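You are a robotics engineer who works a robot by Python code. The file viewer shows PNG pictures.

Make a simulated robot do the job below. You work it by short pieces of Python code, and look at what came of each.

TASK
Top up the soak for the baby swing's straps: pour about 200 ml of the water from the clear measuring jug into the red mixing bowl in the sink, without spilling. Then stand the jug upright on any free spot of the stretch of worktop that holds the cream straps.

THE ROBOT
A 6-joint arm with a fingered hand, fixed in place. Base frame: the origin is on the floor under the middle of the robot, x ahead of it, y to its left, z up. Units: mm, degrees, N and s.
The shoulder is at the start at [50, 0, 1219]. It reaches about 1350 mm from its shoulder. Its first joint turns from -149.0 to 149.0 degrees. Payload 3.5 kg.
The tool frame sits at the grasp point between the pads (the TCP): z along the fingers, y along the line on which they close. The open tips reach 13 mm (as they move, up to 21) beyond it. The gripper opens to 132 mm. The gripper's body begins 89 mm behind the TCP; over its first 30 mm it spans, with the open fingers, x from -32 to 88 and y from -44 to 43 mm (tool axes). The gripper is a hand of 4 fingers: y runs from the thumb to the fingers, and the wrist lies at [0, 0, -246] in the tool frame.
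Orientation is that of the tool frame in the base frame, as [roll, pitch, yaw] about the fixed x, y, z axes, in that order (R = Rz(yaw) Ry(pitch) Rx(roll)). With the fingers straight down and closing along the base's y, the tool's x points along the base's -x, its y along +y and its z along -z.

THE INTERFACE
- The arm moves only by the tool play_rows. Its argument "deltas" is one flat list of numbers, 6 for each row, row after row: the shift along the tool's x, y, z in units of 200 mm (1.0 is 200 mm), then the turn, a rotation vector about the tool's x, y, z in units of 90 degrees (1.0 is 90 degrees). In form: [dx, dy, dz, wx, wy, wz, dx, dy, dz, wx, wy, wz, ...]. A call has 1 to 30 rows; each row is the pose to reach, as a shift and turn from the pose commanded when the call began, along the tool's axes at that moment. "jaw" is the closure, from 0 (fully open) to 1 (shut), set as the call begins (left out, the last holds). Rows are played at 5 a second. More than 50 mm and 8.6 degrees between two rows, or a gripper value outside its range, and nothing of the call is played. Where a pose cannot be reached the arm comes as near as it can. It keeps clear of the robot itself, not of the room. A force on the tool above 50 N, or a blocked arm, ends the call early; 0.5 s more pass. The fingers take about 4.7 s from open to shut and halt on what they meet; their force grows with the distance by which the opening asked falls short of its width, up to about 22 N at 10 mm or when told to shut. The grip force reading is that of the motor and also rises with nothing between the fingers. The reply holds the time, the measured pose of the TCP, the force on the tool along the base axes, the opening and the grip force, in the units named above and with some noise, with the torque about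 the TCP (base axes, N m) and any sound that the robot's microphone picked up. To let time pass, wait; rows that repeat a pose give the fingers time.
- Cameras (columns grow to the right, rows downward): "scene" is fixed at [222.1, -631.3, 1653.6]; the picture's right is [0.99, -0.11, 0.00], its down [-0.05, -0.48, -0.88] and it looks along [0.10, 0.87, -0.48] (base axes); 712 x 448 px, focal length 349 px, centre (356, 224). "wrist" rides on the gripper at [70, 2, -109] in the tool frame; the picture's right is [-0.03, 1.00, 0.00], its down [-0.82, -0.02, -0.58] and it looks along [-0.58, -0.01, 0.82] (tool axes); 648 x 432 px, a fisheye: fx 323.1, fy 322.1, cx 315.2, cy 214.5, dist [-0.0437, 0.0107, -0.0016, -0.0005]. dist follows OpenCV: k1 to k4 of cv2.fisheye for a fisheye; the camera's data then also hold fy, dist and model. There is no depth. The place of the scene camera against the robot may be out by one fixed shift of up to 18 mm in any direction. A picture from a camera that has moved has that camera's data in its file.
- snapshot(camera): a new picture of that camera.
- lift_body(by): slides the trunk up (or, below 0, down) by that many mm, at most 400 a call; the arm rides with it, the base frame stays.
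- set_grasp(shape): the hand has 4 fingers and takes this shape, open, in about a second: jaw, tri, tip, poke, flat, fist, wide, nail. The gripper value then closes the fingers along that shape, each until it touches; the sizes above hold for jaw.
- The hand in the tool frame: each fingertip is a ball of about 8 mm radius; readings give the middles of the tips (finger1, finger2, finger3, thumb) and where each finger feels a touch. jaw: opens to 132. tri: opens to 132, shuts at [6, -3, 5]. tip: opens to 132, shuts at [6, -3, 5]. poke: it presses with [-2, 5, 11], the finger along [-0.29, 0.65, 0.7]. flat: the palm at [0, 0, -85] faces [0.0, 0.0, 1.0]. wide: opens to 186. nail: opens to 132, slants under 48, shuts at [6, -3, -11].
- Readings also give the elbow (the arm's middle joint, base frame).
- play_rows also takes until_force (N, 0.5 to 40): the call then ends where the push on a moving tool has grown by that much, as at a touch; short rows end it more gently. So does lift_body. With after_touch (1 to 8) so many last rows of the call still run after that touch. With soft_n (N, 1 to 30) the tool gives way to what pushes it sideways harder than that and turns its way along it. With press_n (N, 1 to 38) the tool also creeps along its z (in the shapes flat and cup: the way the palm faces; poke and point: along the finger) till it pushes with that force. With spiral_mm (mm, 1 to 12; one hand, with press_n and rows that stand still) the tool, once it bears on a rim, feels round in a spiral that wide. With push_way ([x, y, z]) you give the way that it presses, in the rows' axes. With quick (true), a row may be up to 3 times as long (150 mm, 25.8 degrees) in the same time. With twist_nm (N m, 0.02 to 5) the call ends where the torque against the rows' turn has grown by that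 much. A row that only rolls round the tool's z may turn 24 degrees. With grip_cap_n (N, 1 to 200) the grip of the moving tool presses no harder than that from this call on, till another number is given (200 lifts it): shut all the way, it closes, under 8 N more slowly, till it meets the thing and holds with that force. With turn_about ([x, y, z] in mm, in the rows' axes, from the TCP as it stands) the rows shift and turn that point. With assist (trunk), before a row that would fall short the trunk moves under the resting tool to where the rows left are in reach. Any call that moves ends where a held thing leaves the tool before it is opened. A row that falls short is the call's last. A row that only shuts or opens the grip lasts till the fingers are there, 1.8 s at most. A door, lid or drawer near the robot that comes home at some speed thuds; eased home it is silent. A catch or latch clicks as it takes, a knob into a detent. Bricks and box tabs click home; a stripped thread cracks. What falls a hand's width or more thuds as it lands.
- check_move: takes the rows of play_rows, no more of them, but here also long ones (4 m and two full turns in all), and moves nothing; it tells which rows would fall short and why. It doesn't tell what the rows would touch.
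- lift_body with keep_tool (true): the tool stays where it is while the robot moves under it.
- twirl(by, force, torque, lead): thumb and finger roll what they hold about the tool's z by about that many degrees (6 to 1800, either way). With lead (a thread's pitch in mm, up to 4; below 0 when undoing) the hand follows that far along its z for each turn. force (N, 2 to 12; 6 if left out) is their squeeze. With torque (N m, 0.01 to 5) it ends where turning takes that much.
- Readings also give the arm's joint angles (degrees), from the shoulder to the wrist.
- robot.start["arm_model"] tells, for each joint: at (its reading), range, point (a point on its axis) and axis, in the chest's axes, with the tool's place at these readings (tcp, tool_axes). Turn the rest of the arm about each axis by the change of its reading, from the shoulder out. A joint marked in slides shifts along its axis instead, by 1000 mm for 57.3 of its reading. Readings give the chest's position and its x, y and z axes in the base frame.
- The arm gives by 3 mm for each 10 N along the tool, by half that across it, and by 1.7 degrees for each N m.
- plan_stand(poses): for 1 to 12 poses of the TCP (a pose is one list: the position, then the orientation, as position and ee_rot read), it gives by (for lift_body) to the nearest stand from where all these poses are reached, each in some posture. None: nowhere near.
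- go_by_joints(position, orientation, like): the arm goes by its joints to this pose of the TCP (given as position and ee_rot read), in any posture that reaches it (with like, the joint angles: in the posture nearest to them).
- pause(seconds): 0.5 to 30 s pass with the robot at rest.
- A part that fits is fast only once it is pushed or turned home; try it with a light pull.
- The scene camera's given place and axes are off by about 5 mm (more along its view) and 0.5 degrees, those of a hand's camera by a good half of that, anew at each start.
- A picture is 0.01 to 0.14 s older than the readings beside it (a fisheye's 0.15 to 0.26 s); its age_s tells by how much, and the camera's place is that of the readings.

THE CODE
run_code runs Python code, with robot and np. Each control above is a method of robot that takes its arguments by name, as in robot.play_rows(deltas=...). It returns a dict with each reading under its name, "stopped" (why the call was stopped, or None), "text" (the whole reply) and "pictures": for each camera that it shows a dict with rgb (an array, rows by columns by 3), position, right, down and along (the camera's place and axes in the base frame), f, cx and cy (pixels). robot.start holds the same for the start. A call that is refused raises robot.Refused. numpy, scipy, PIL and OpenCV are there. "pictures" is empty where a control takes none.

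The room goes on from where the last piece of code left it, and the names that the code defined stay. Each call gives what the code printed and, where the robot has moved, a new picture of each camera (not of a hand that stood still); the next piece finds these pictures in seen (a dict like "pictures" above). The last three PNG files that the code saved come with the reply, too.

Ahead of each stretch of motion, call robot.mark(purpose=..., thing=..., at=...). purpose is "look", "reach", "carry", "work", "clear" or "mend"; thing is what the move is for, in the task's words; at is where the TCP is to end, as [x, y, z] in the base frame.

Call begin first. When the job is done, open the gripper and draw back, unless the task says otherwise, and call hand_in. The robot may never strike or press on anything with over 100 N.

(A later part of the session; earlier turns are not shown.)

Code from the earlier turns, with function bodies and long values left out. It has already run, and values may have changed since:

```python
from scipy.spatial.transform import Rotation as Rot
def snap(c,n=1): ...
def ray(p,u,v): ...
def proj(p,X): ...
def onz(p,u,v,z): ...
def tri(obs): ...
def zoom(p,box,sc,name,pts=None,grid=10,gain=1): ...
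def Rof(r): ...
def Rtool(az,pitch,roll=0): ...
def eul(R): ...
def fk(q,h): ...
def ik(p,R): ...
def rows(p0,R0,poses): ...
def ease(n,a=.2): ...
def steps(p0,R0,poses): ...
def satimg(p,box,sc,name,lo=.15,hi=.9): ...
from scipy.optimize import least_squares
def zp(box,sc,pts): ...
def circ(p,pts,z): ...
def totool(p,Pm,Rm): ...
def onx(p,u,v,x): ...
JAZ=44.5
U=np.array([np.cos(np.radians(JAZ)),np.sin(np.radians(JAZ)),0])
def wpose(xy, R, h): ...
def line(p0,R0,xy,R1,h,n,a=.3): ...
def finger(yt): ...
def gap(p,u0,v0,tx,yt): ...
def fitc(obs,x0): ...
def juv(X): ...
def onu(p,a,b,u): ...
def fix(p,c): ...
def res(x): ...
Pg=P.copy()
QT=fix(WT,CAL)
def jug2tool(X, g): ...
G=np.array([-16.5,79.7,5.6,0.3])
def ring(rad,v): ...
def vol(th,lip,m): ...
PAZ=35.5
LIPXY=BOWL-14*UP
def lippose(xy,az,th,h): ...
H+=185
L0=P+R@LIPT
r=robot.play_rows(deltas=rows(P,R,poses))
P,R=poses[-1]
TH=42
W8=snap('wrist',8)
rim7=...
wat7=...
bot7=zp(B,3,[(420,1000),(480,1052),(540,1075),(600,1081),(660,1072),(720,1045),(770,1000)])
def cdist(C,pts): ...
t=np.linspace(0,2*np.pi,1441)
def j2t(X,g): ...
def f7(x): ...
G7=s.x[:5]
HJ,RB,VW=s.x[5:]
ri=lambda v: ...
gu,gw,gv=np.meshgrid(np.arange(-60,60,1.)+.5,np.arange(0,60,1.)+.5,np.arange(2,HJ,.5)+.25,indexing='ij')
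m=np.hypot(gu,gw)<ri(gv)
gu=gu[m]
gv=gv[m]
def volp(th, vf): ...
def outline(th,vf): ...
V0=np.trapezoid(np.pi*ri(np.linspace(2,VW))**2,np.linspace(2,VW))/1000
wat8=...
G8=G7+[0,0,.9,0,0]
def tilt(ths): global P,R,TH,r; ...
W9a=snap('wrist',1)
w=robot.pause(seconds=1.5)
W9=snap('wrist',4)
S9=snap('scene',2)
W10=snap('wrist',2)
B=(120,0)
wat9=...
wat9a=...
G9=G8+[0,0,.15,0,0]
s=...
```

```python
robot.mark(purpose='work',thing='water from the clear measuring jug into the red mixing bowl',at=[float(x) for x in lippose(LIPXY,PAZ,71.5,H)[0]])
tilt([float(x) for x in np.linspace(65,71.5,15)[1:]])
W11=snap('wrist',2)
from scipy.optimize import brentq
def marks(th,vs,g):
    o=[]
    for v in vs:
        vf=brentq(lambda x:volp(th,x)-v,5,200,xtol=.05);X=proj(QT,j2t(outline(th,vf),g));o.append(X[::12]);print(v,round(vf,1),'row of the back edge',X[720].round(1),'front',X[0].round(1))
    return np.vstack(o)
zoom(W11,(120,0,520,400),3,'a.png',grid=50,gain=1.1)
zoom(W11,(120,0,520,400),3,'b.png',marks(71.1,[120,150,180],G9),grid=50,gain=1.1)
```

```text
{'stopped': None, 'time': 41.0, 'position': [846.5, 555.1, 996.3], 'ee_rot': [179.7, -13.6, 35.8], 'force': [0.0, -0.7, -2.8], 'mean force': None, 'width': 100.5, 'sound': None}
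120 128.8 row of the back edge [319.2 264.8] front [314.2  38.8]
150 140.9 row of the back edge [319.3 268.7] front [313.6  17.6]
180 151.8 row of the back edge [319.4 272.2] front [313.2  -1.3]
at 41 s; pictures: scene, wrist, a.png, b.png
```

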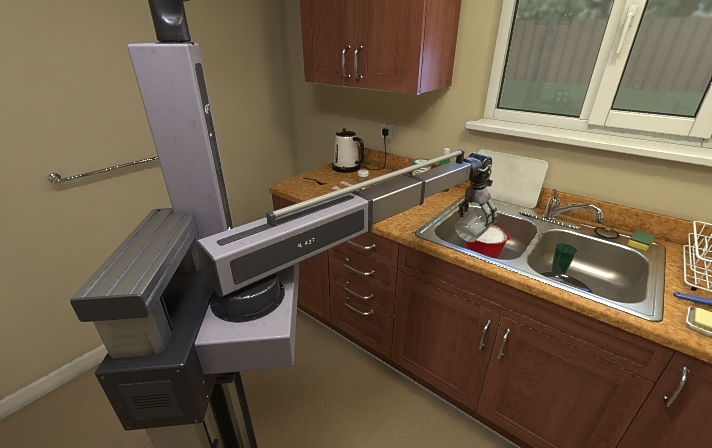

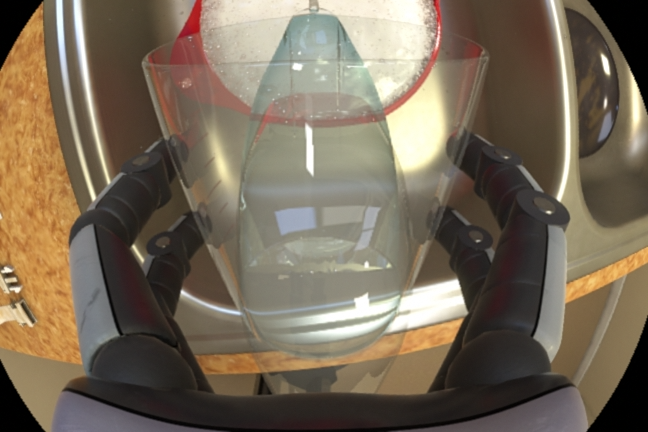

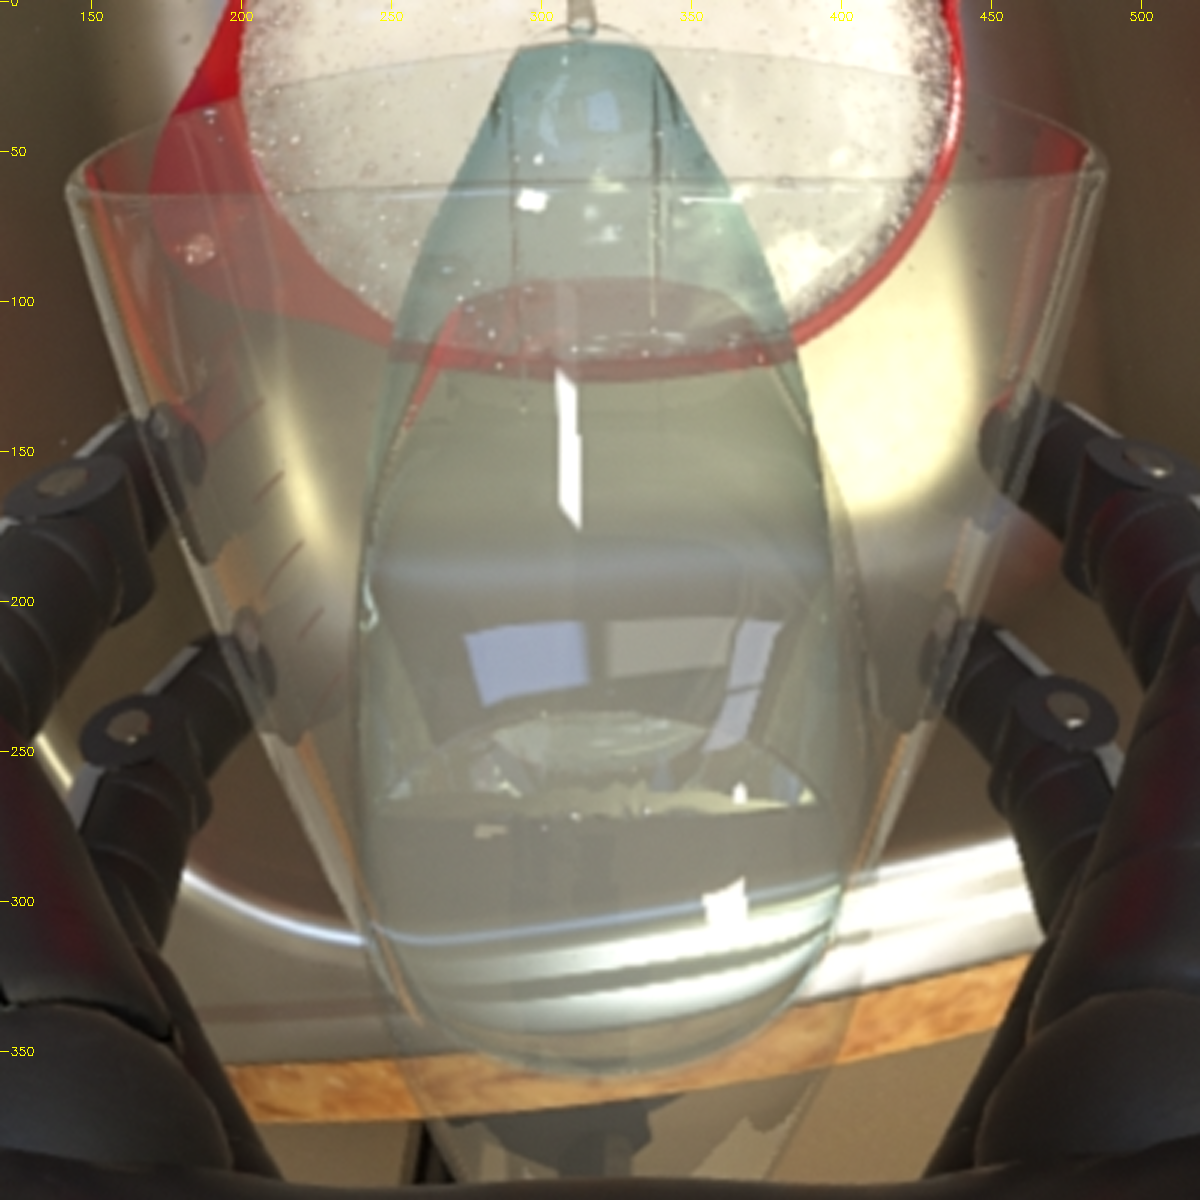

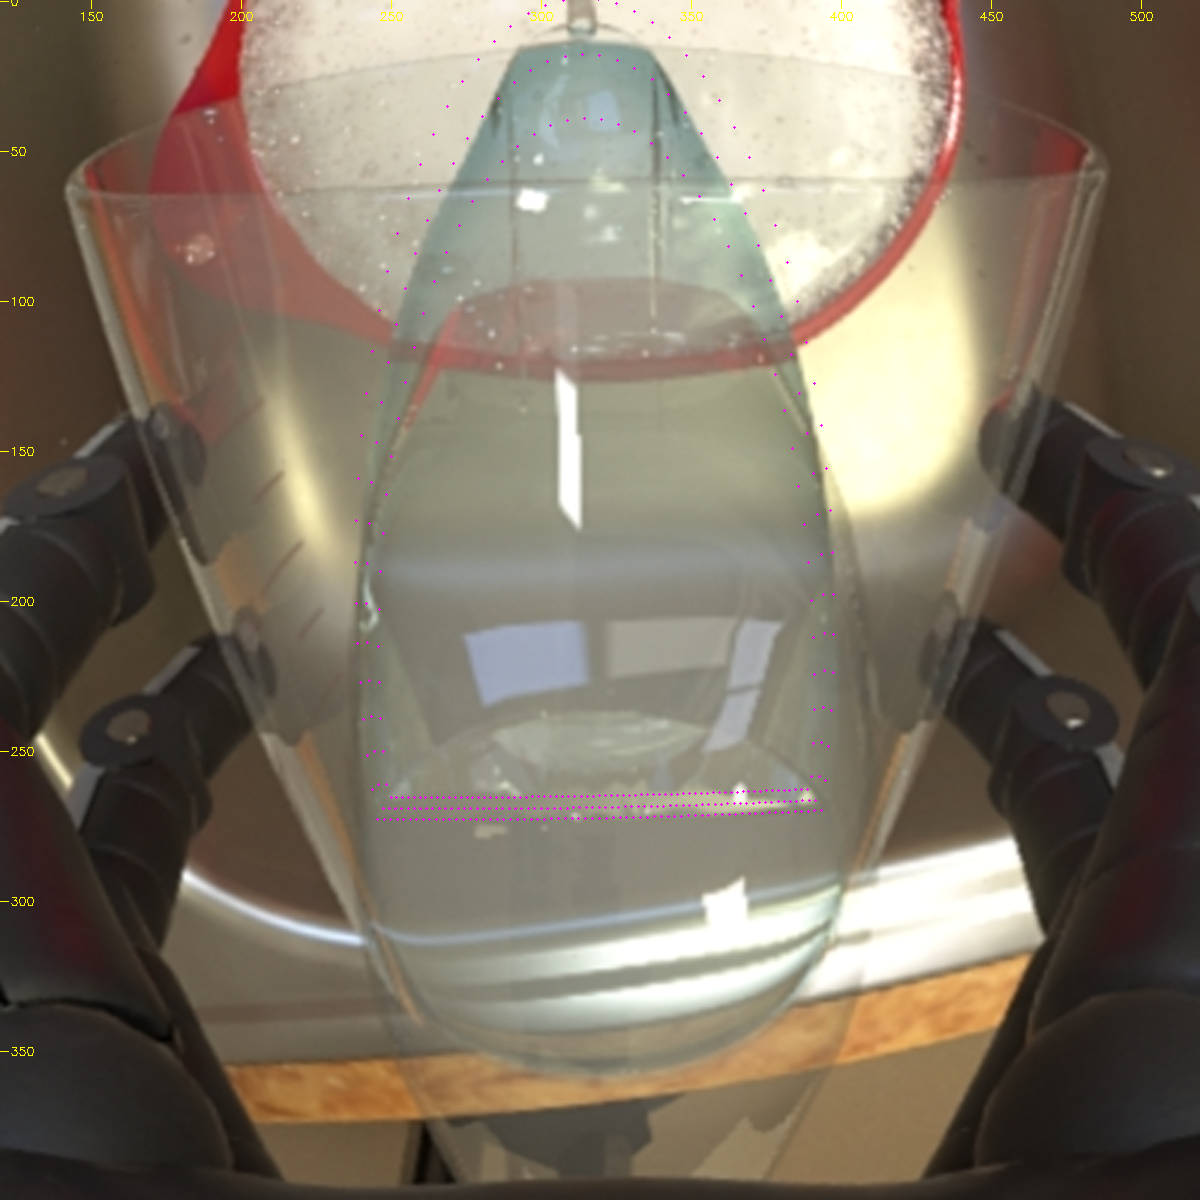

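```python
w=robot.pause(seconds=1.0);print(w['time'],w['mean force'])
W12=snap('wrist',2)
G12=G8-[0,0,.15,0,0]
zoom(W12,(120,0,520,400),3,'a.png',grid=50,gain=1.1)
zoom(W12,(120,0,520,400),3,'b.png',marks(71.2,[100,120,140],G12),grid=50,gain=1.1)
```

```text
42.0 [-0.26, 0.1, -2.96]
100 120.2 row of the back edge [319.2 262.5] front [314.6  54.5]
120 129.3 row of the back edge [319.2 265.3] front [314.2  38.5]
140 137.6 row of the back edge [319.3 268. ] front [313.8  24. ]
at 42 s; pictures: scene, wrist, a.png, b.png
```

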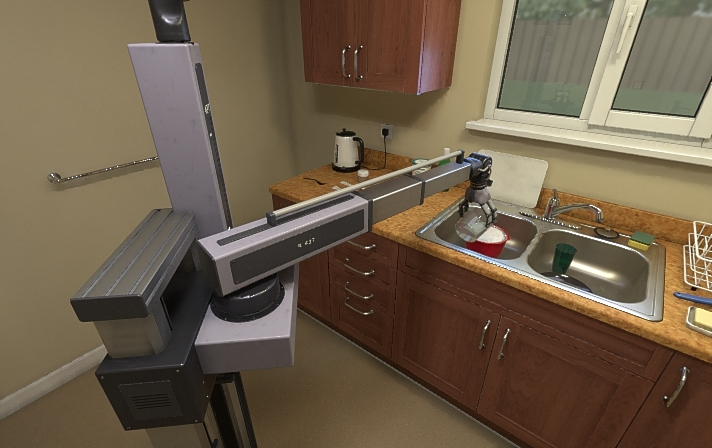

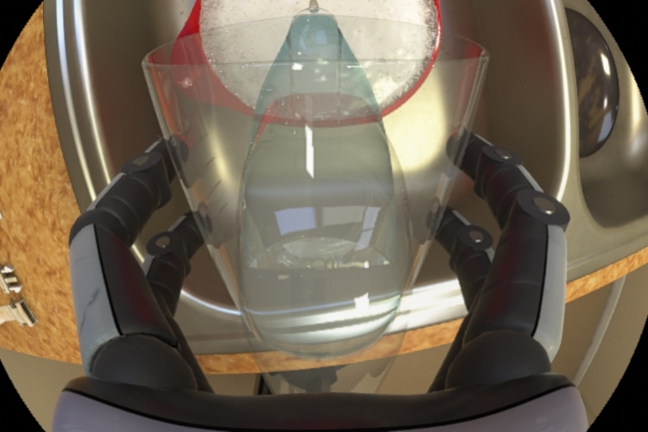

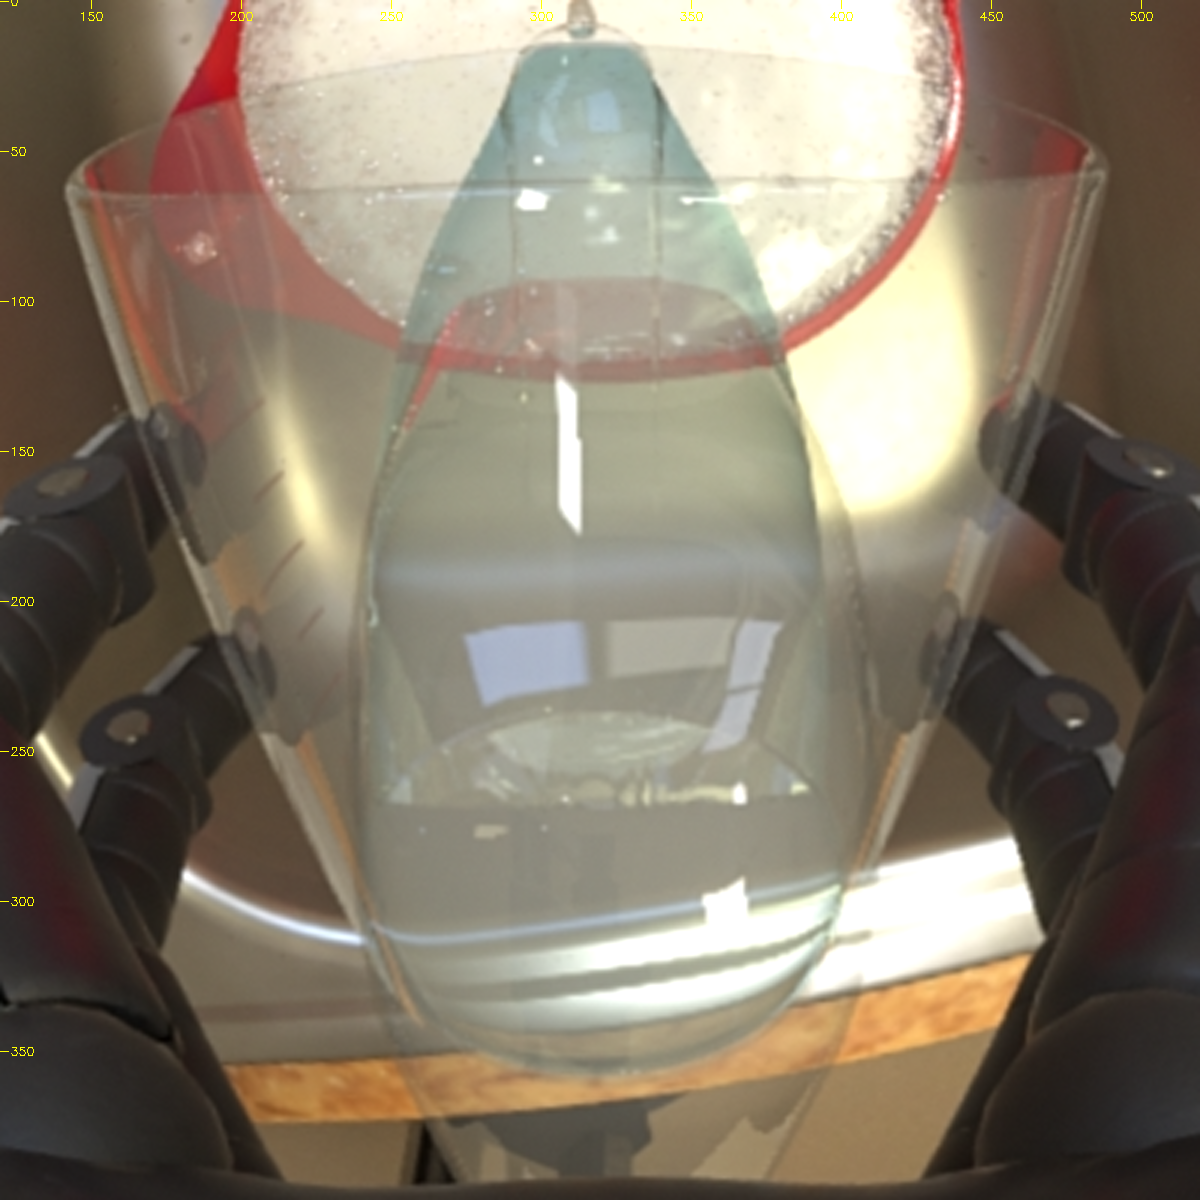

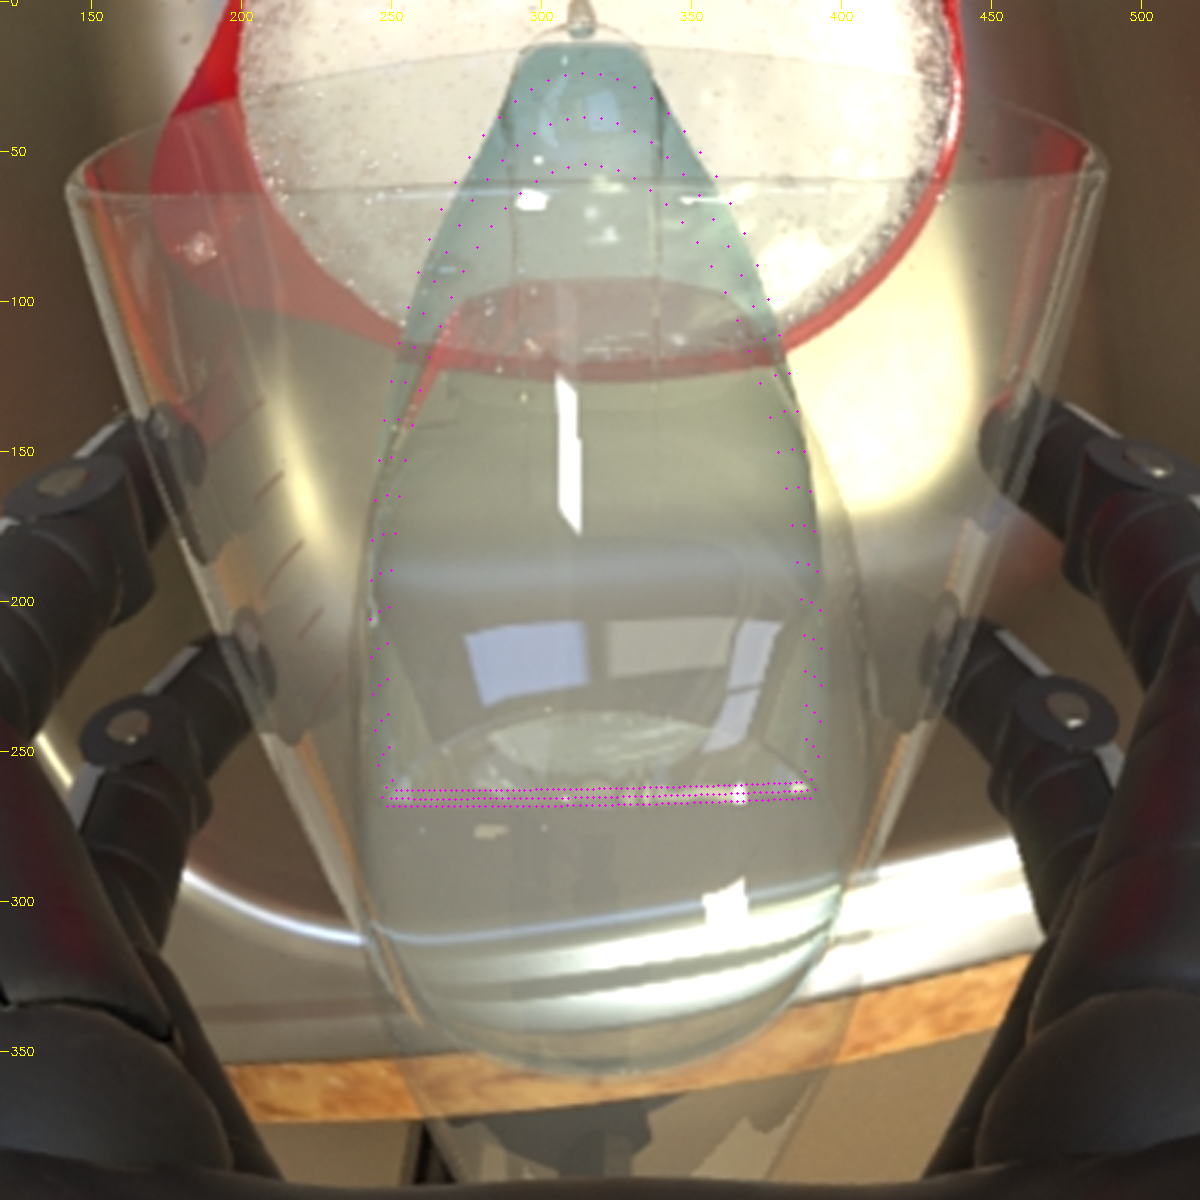

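```python
robot.mark(purpose='work',thing='water from the clear measuring jug into the red mixing bowl',at=[float(x) for x in lippose(LIPXY,PAZ,42,H)[0]])
tilt([float(71.5-29.5*x) for x in ease(11,.35)])
w=robot.pause(seconds=3);print(w['text'])
W13=snap('wrist',6)
zoom(W13,(120,0,520,400),3,'a.png',grid=50,gain=1.1)
zoom(W13,(120,0,520,400),3,'b.png',marks(41.8,[100,120,140],G12),grid=50,gain=1.1)
S13=snap('scene',6);zoom(S13,(400,140,560,280),7,'c.png')
```

```text
{'stopped': None, 'time': 44.7, 'position': [830.2, 542.7, 1054.5], 'ee_rot': [-180.0, -43.0, 35.8], 'force': [-1.3, -0.3, -2.8], 'mean force': None, 'width': 100.5, 'sound': None}
time: 47.7
position: [830.2, 542.8, 1054.5]
ee_rot: [-180.0, -43.0, 35.8]
force: [0.1, -1.2, -2.8]
mean force: [-0.02, -0.09, -2.95]
ft_torque: [0.02, 0.0, 0.02]
width: 100.5
grasp_force: 22.0
shape: jaw
fingertips: [[18.0, 60.2, 6.2], [-18.2, 56.6, 5.1], [-18.6, -57.1, 5.5], [18.1, -59.6, 5.2]]
touch: [[18.8, 54.9, 7.1], [-18.5, 51.9, 5.6], [-17.5, -52.1, 5.5], [18.2, -54.2, 6.5]]
joint angles: [-34.6, 0.0, 7.7, 9.7, 1.0, -47.0, 88.4]
elbow: [610.3, 388.4, 1237.4]
trunk travel left (down, up): [-899.0, 71.0]
chest position: [0.5, -0.5, 1234.0]
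chest axes: [[1.0, 0.0, -0.0002], [0.0, 1.0, -0.0001], [0.0002, 0.0001, 1.0]]
100 55.5 row of the back edge [319.7 294.1] front [317.1 160.2]
120 59.8 row of the back edge [319.8 300.4] front [316.9 153.7]
140 63.8 row of the back edge [319.9 306.3] front [316.8 147.7]
at 48 s; pictures: scene, wrist, a.png, b.png, c.png
```

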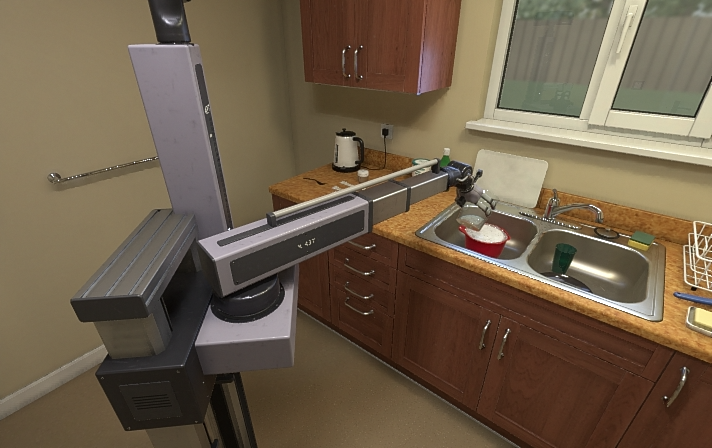

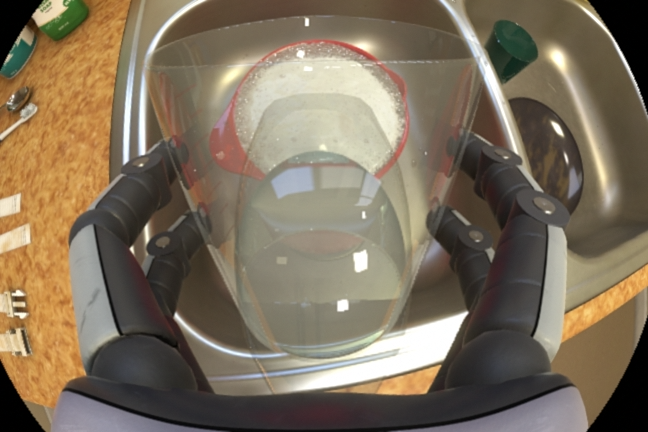

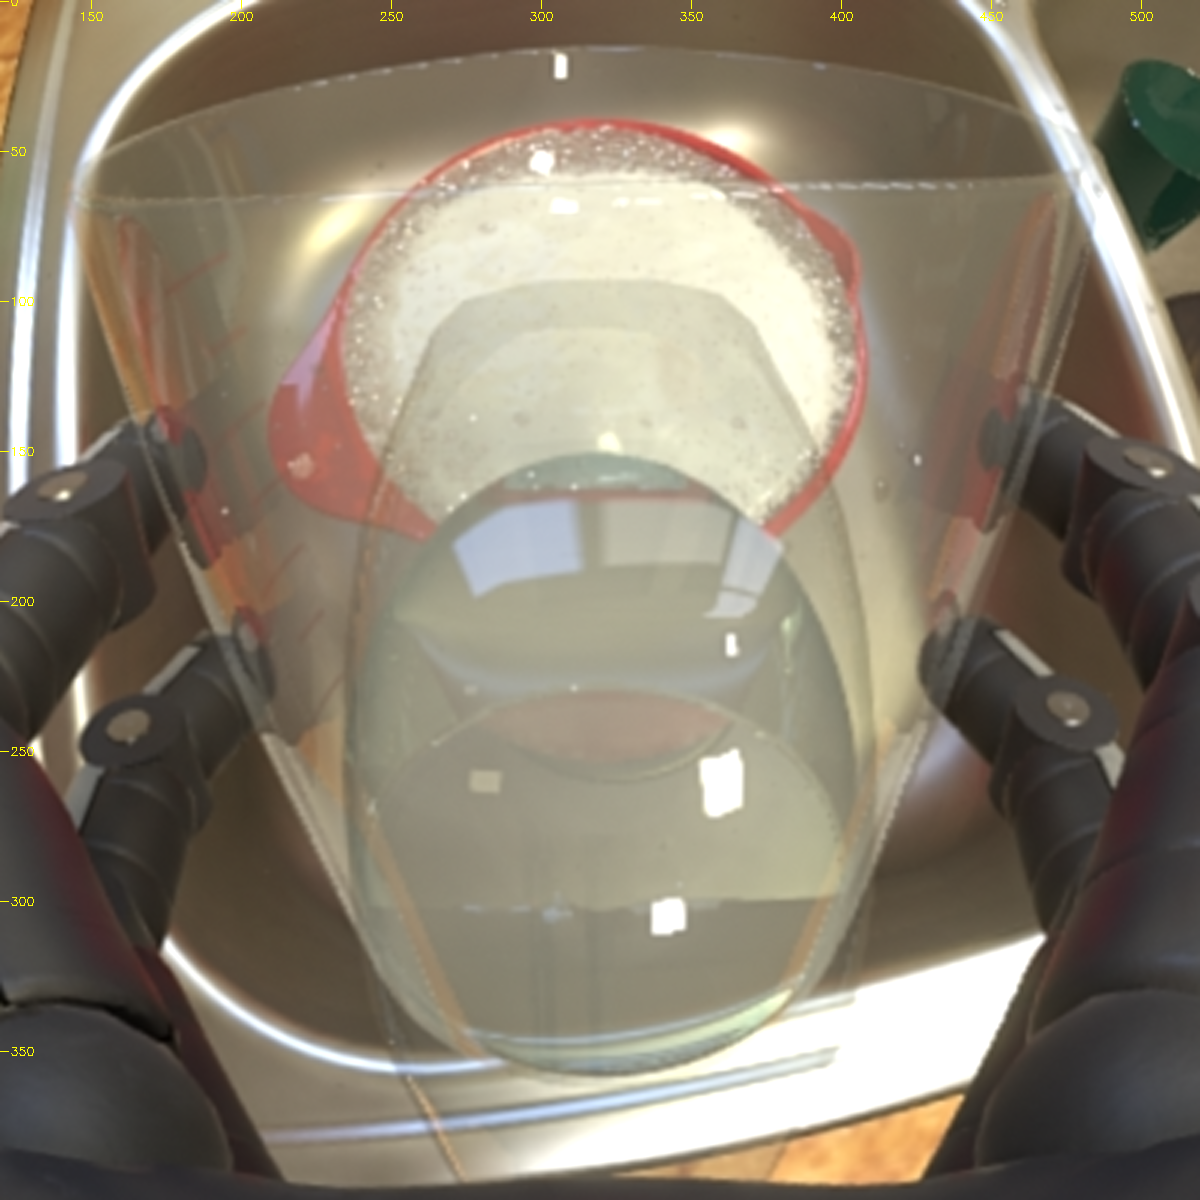

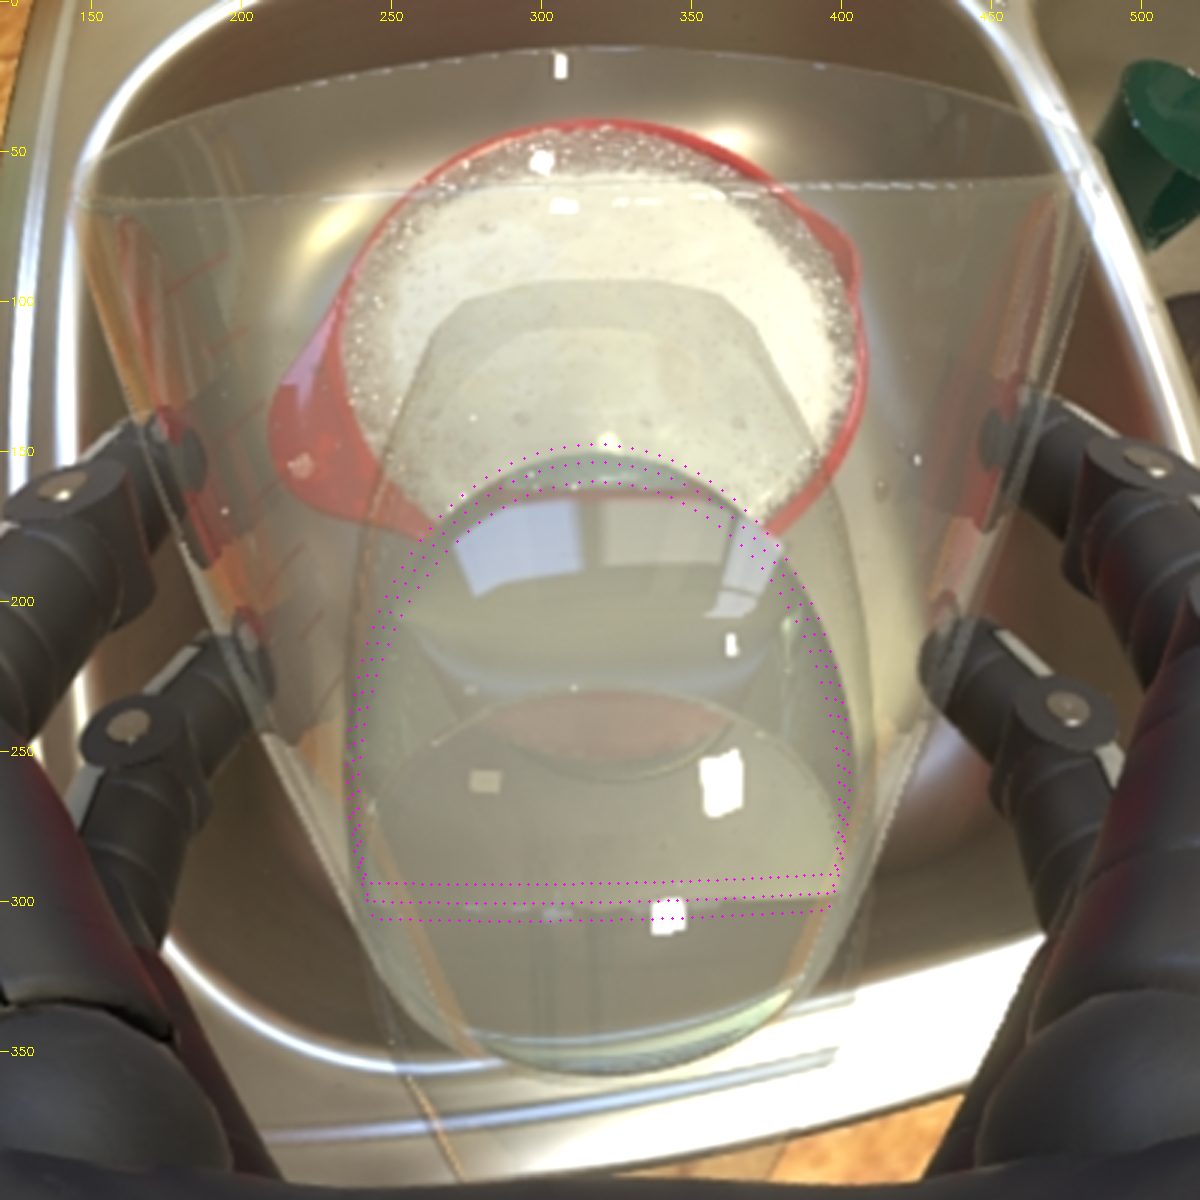

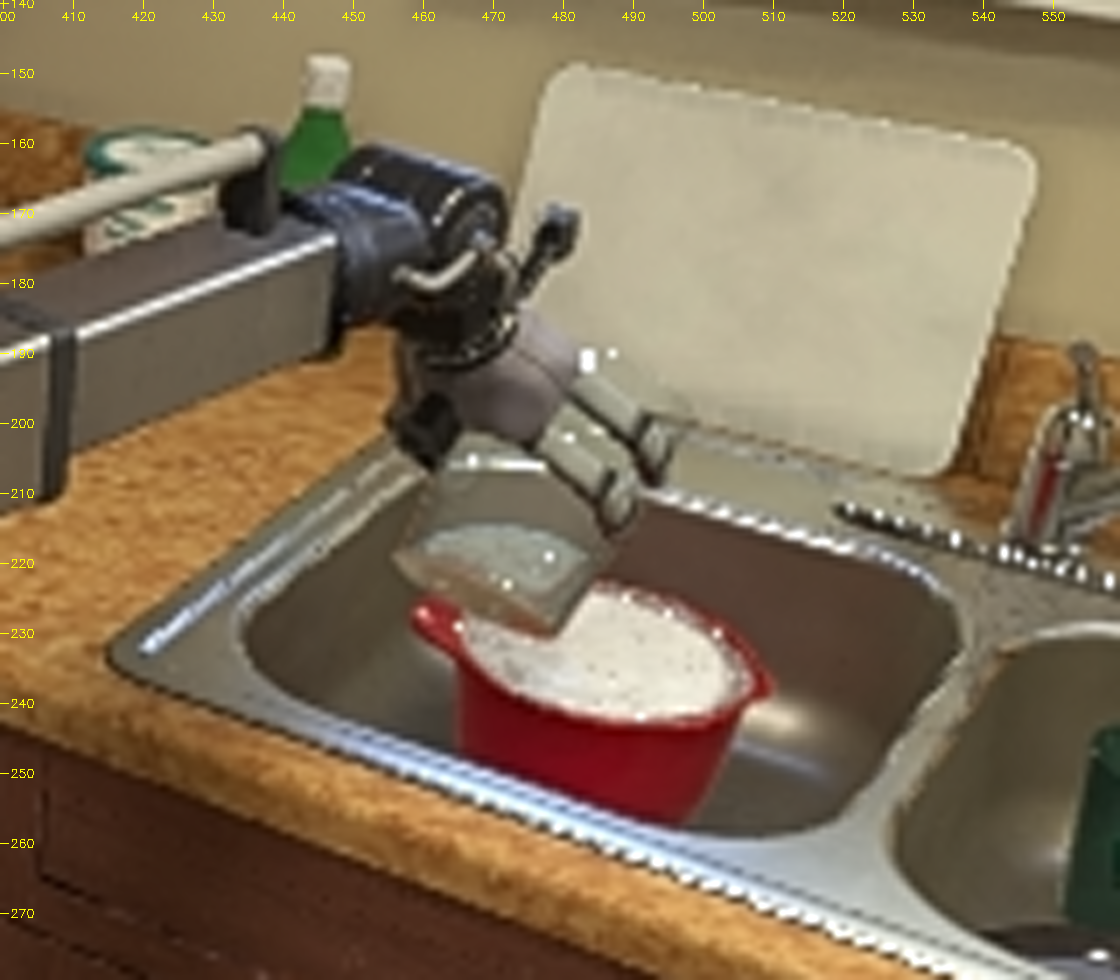

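```python
robot.mark(purpose='carry',thing='clear measuring jug',at=[float(x) for x in Pg])
poses=[lippose(L0+(LIPXY-L0)*k,JAZ+(PAZ-JAZ)*k,42*k**1.6,H) for k in np.clip(1-ease(20,.4),0,1)]
print(steps(P,R,poses))
r=robot.play_rows(deltas=rows(P,R,poses));P,R=poses[-1];print(P,r['stopped'],r['position'],r['ee_rot'],r['width'])
assert r['stopped'] is None and np.linalg.norm(P-r['position'])<6
r=robot.lift_body(by=-207);H-=207;P=P-[0,0,207];print(r['stopped'],r['position'],r['force'])
assert r['stopped'] is None
z0=r['position'][2]
r=robot.lift_body(by=-10,until_force=2.5);print(r['text'])
W14=snap('wrist',6);zoom(W14,(0,0,648,432),2,'a.png',grid=50,gain=1.2)
```

```text
(np.float64(30.283318107454754), np.float64(4.317921841501805))
[ 721.93  826.01 1213.12] None [720.4, 826.8, 1212.5] [-179.1, -84.9, 43.5] 100.5
None [719.9, 826.8, 1005.6] [0.3, 0.0, -2.6]
time: 56.4
position: [720.0, 826.3, 997.9]
ee_rot: [-179.1, -84.9, 43.5]
force: [0.4, -0.9, -3.3]
ft_torque: [-0.06, 0.03, 0.0]
width: 100.4
grasp_force: 22.1
shape: jaw
fingertips: [[18.0, 60.2, 6.2], [-18.2, 56.6, 5.1], [-18.6, -57.1, 5.5], [19.6, -61.1, 5.6]]
touch: [[19.3, 54.8, 5.8], [-17.6, 52.7, 6.4], [-17.7, -51.3, 5.9], [19.6, -55.6, 5.7]]
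joint angles: [-52.9, 0.0, 8.8, 10.7, -58.9, -10.0, 149.4]
elbow: [483.2, 574.5, 1023.2]
trunk travel left (down, up): [-684.0, 286.0]
chest position: [1.2, -0.4, 1019.4]
chest axes: [[1.0, 0.0, 0.0], [0.0, 1.0, -0.0001], [0.0, 0.0001, 1.0]]
stopped: the force on the tool changed by as much as was asked; the commanded pose is now the measured one
at 56 s; pictures: scene, wrist, a.png
```

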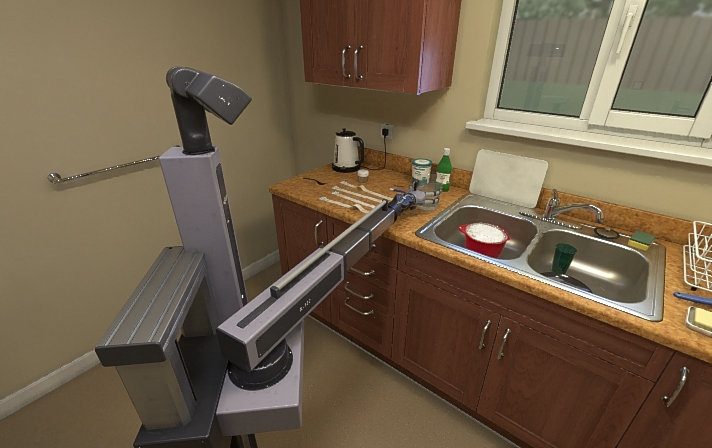

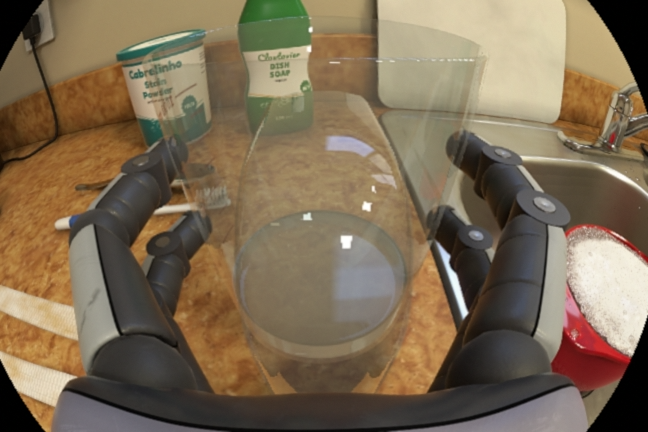

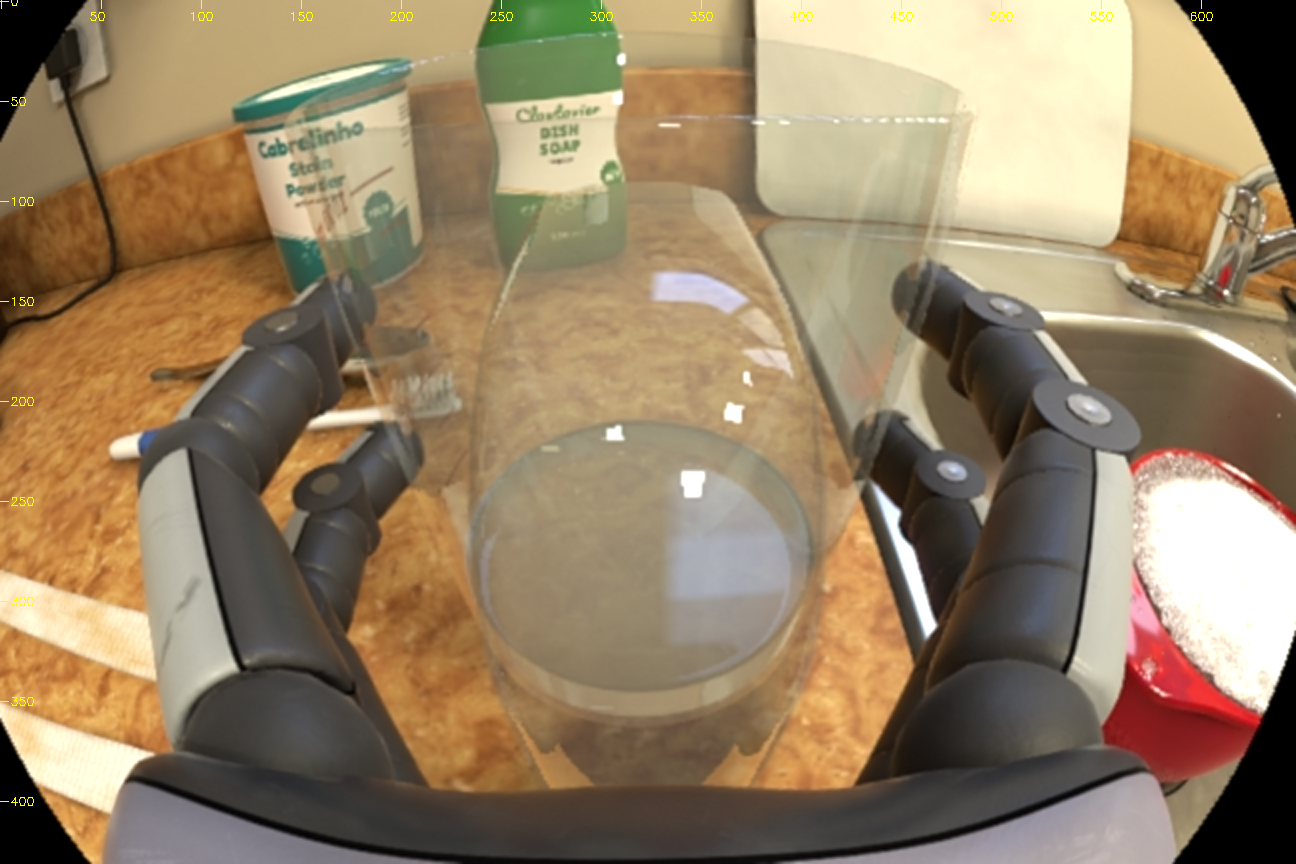

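```python
P=np.array(r['position']);R=Rof(r)
poses=[(P-165*U*k,R) for k in ease(12,.4)]
robot.mark(purpose='clear',thing='clear measuring jug',at=[float(x) for x in poses[-1][0]])
print(robot.check_move(deltas=rows(P,R,poses))['text'])
r=robot.play_rows(deltas=[0]*6,jaw=0);print(r['stopped'],r['width'],r['force'],r.get('touch'),r.get('sound'))
assert r['width']>118
r=robot.play_rows(deltas=rows(P,R,poses));P,R=poses[-1];print(r['text'])
W15=snap('wrist',8);S15=snap('scene',8)
zoom(W15,(215,0,425,210),5,'a.png',grid=20,gain=1.2)
zoom(S15,(300,130,560,280),5,'b.png',grid=20)
```

```text
every row is in reach
fingertips at the last pose, as now bent (base frame): [[650.0, 674.0, 1016.0], [645.0, 673.0, 980.0], [565.0, 754.0, 980.0], [565.0, 759.0, 1017.0]]
None 131.8 [0.9, -0.3, -0.2] None None
time: 60.9
position: [602.8, 710.3, 997.8]
ee_rot: [-179.0, -84.8, 43.1]
force: [-0.1, -0.7, 0.8]
ft_torque: [0.0, 0.0, -0.04]
width: 131.8
grasp_force: 0.0
shape: jaw
fingertips: [[17.6, 74.3, 4.9], [-17.6, 74.5, 5.0], [-17.5, -74.0, 5.5], [19.1, -74.7, 4.5]]
joint angles: [-55.1, 0.0, 4.2, 6.0, -64.0, -11.8, 154.6]
elbow: [369.2, 455.1, 1020.1]
joints allow a turn about the tool's z of: [10.0, -330.0]
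trunk travel left (down, up): [-684.0, 286.0]
chest position: [1.2, -0.5, 1019.4]
chest axes: [[1.0, 0.0, 0.0], [0.0, 1.0, 0.0], [0.0, 0.0, 1.0]]
at 61 s; pictures: scene, wrist, a.png, b.png
```

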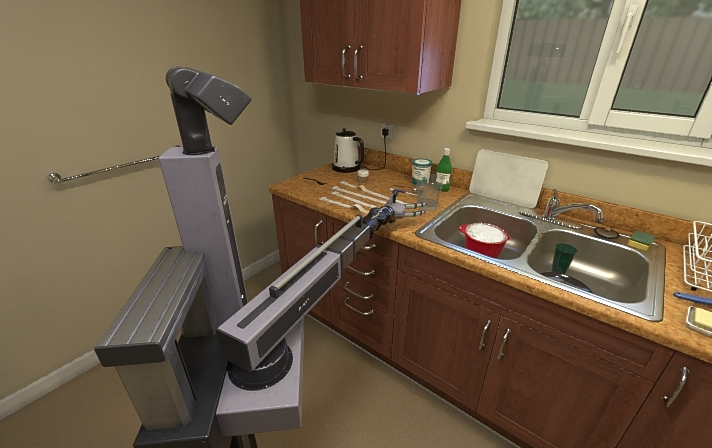

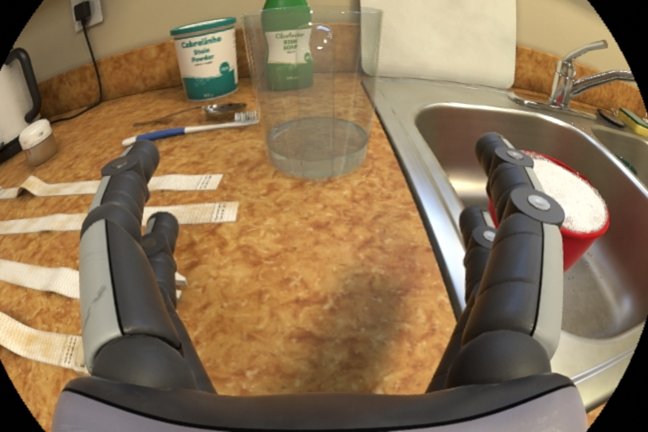

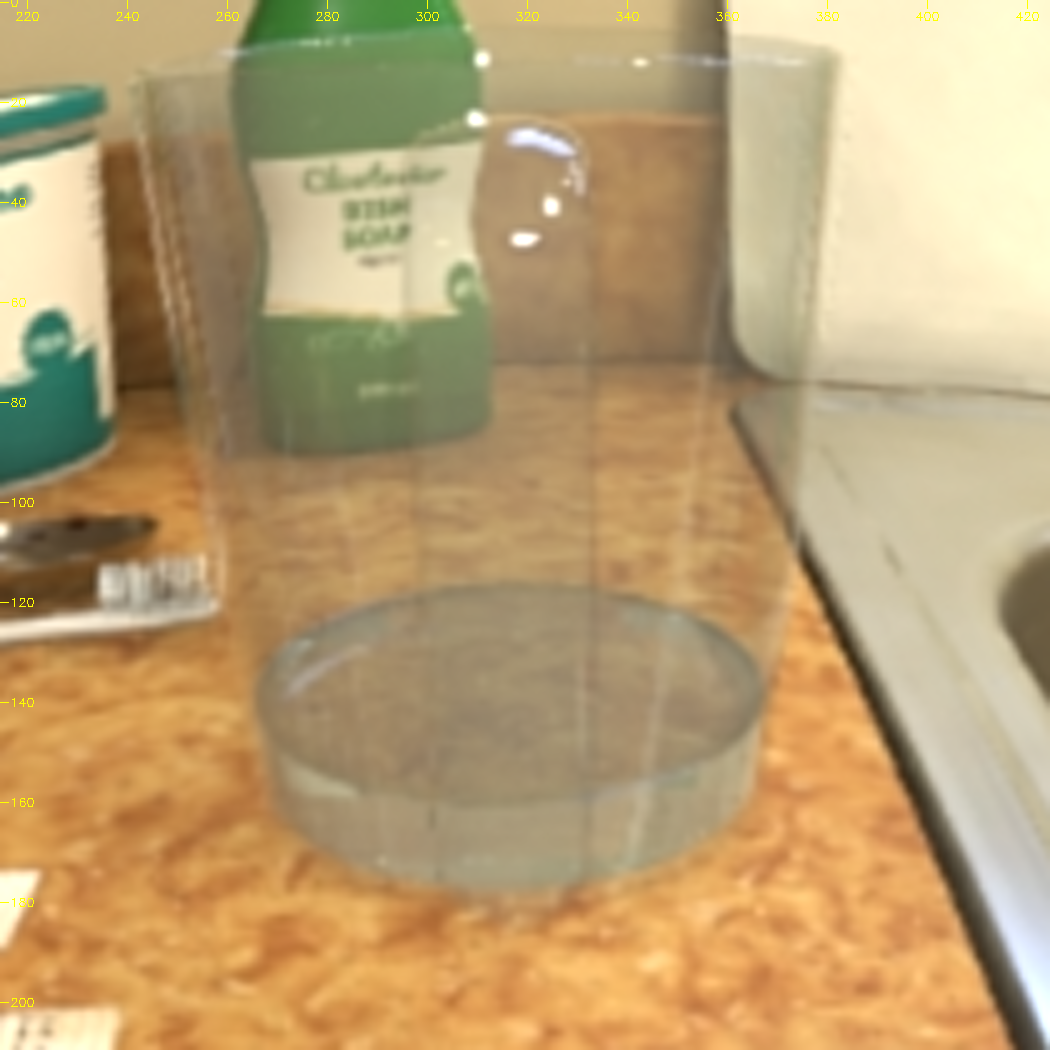

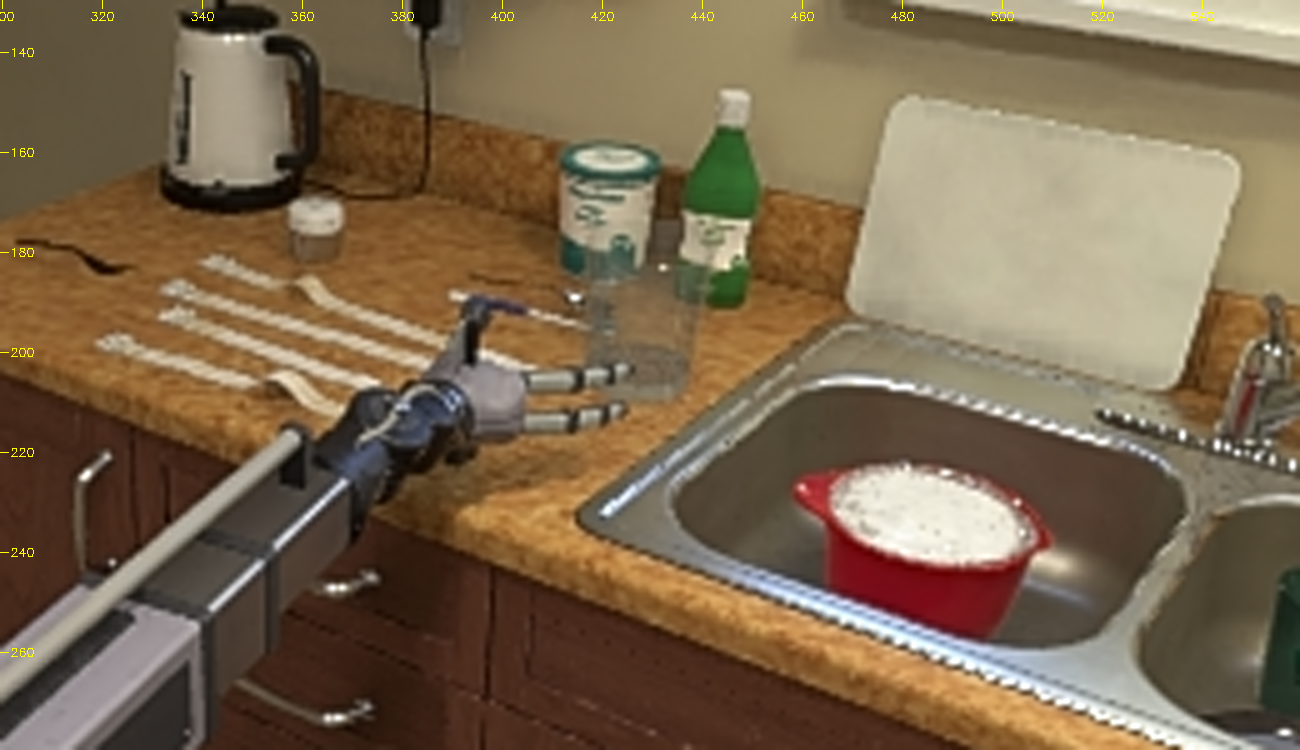

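Request:
hand_in()

```text
Handed in.
```

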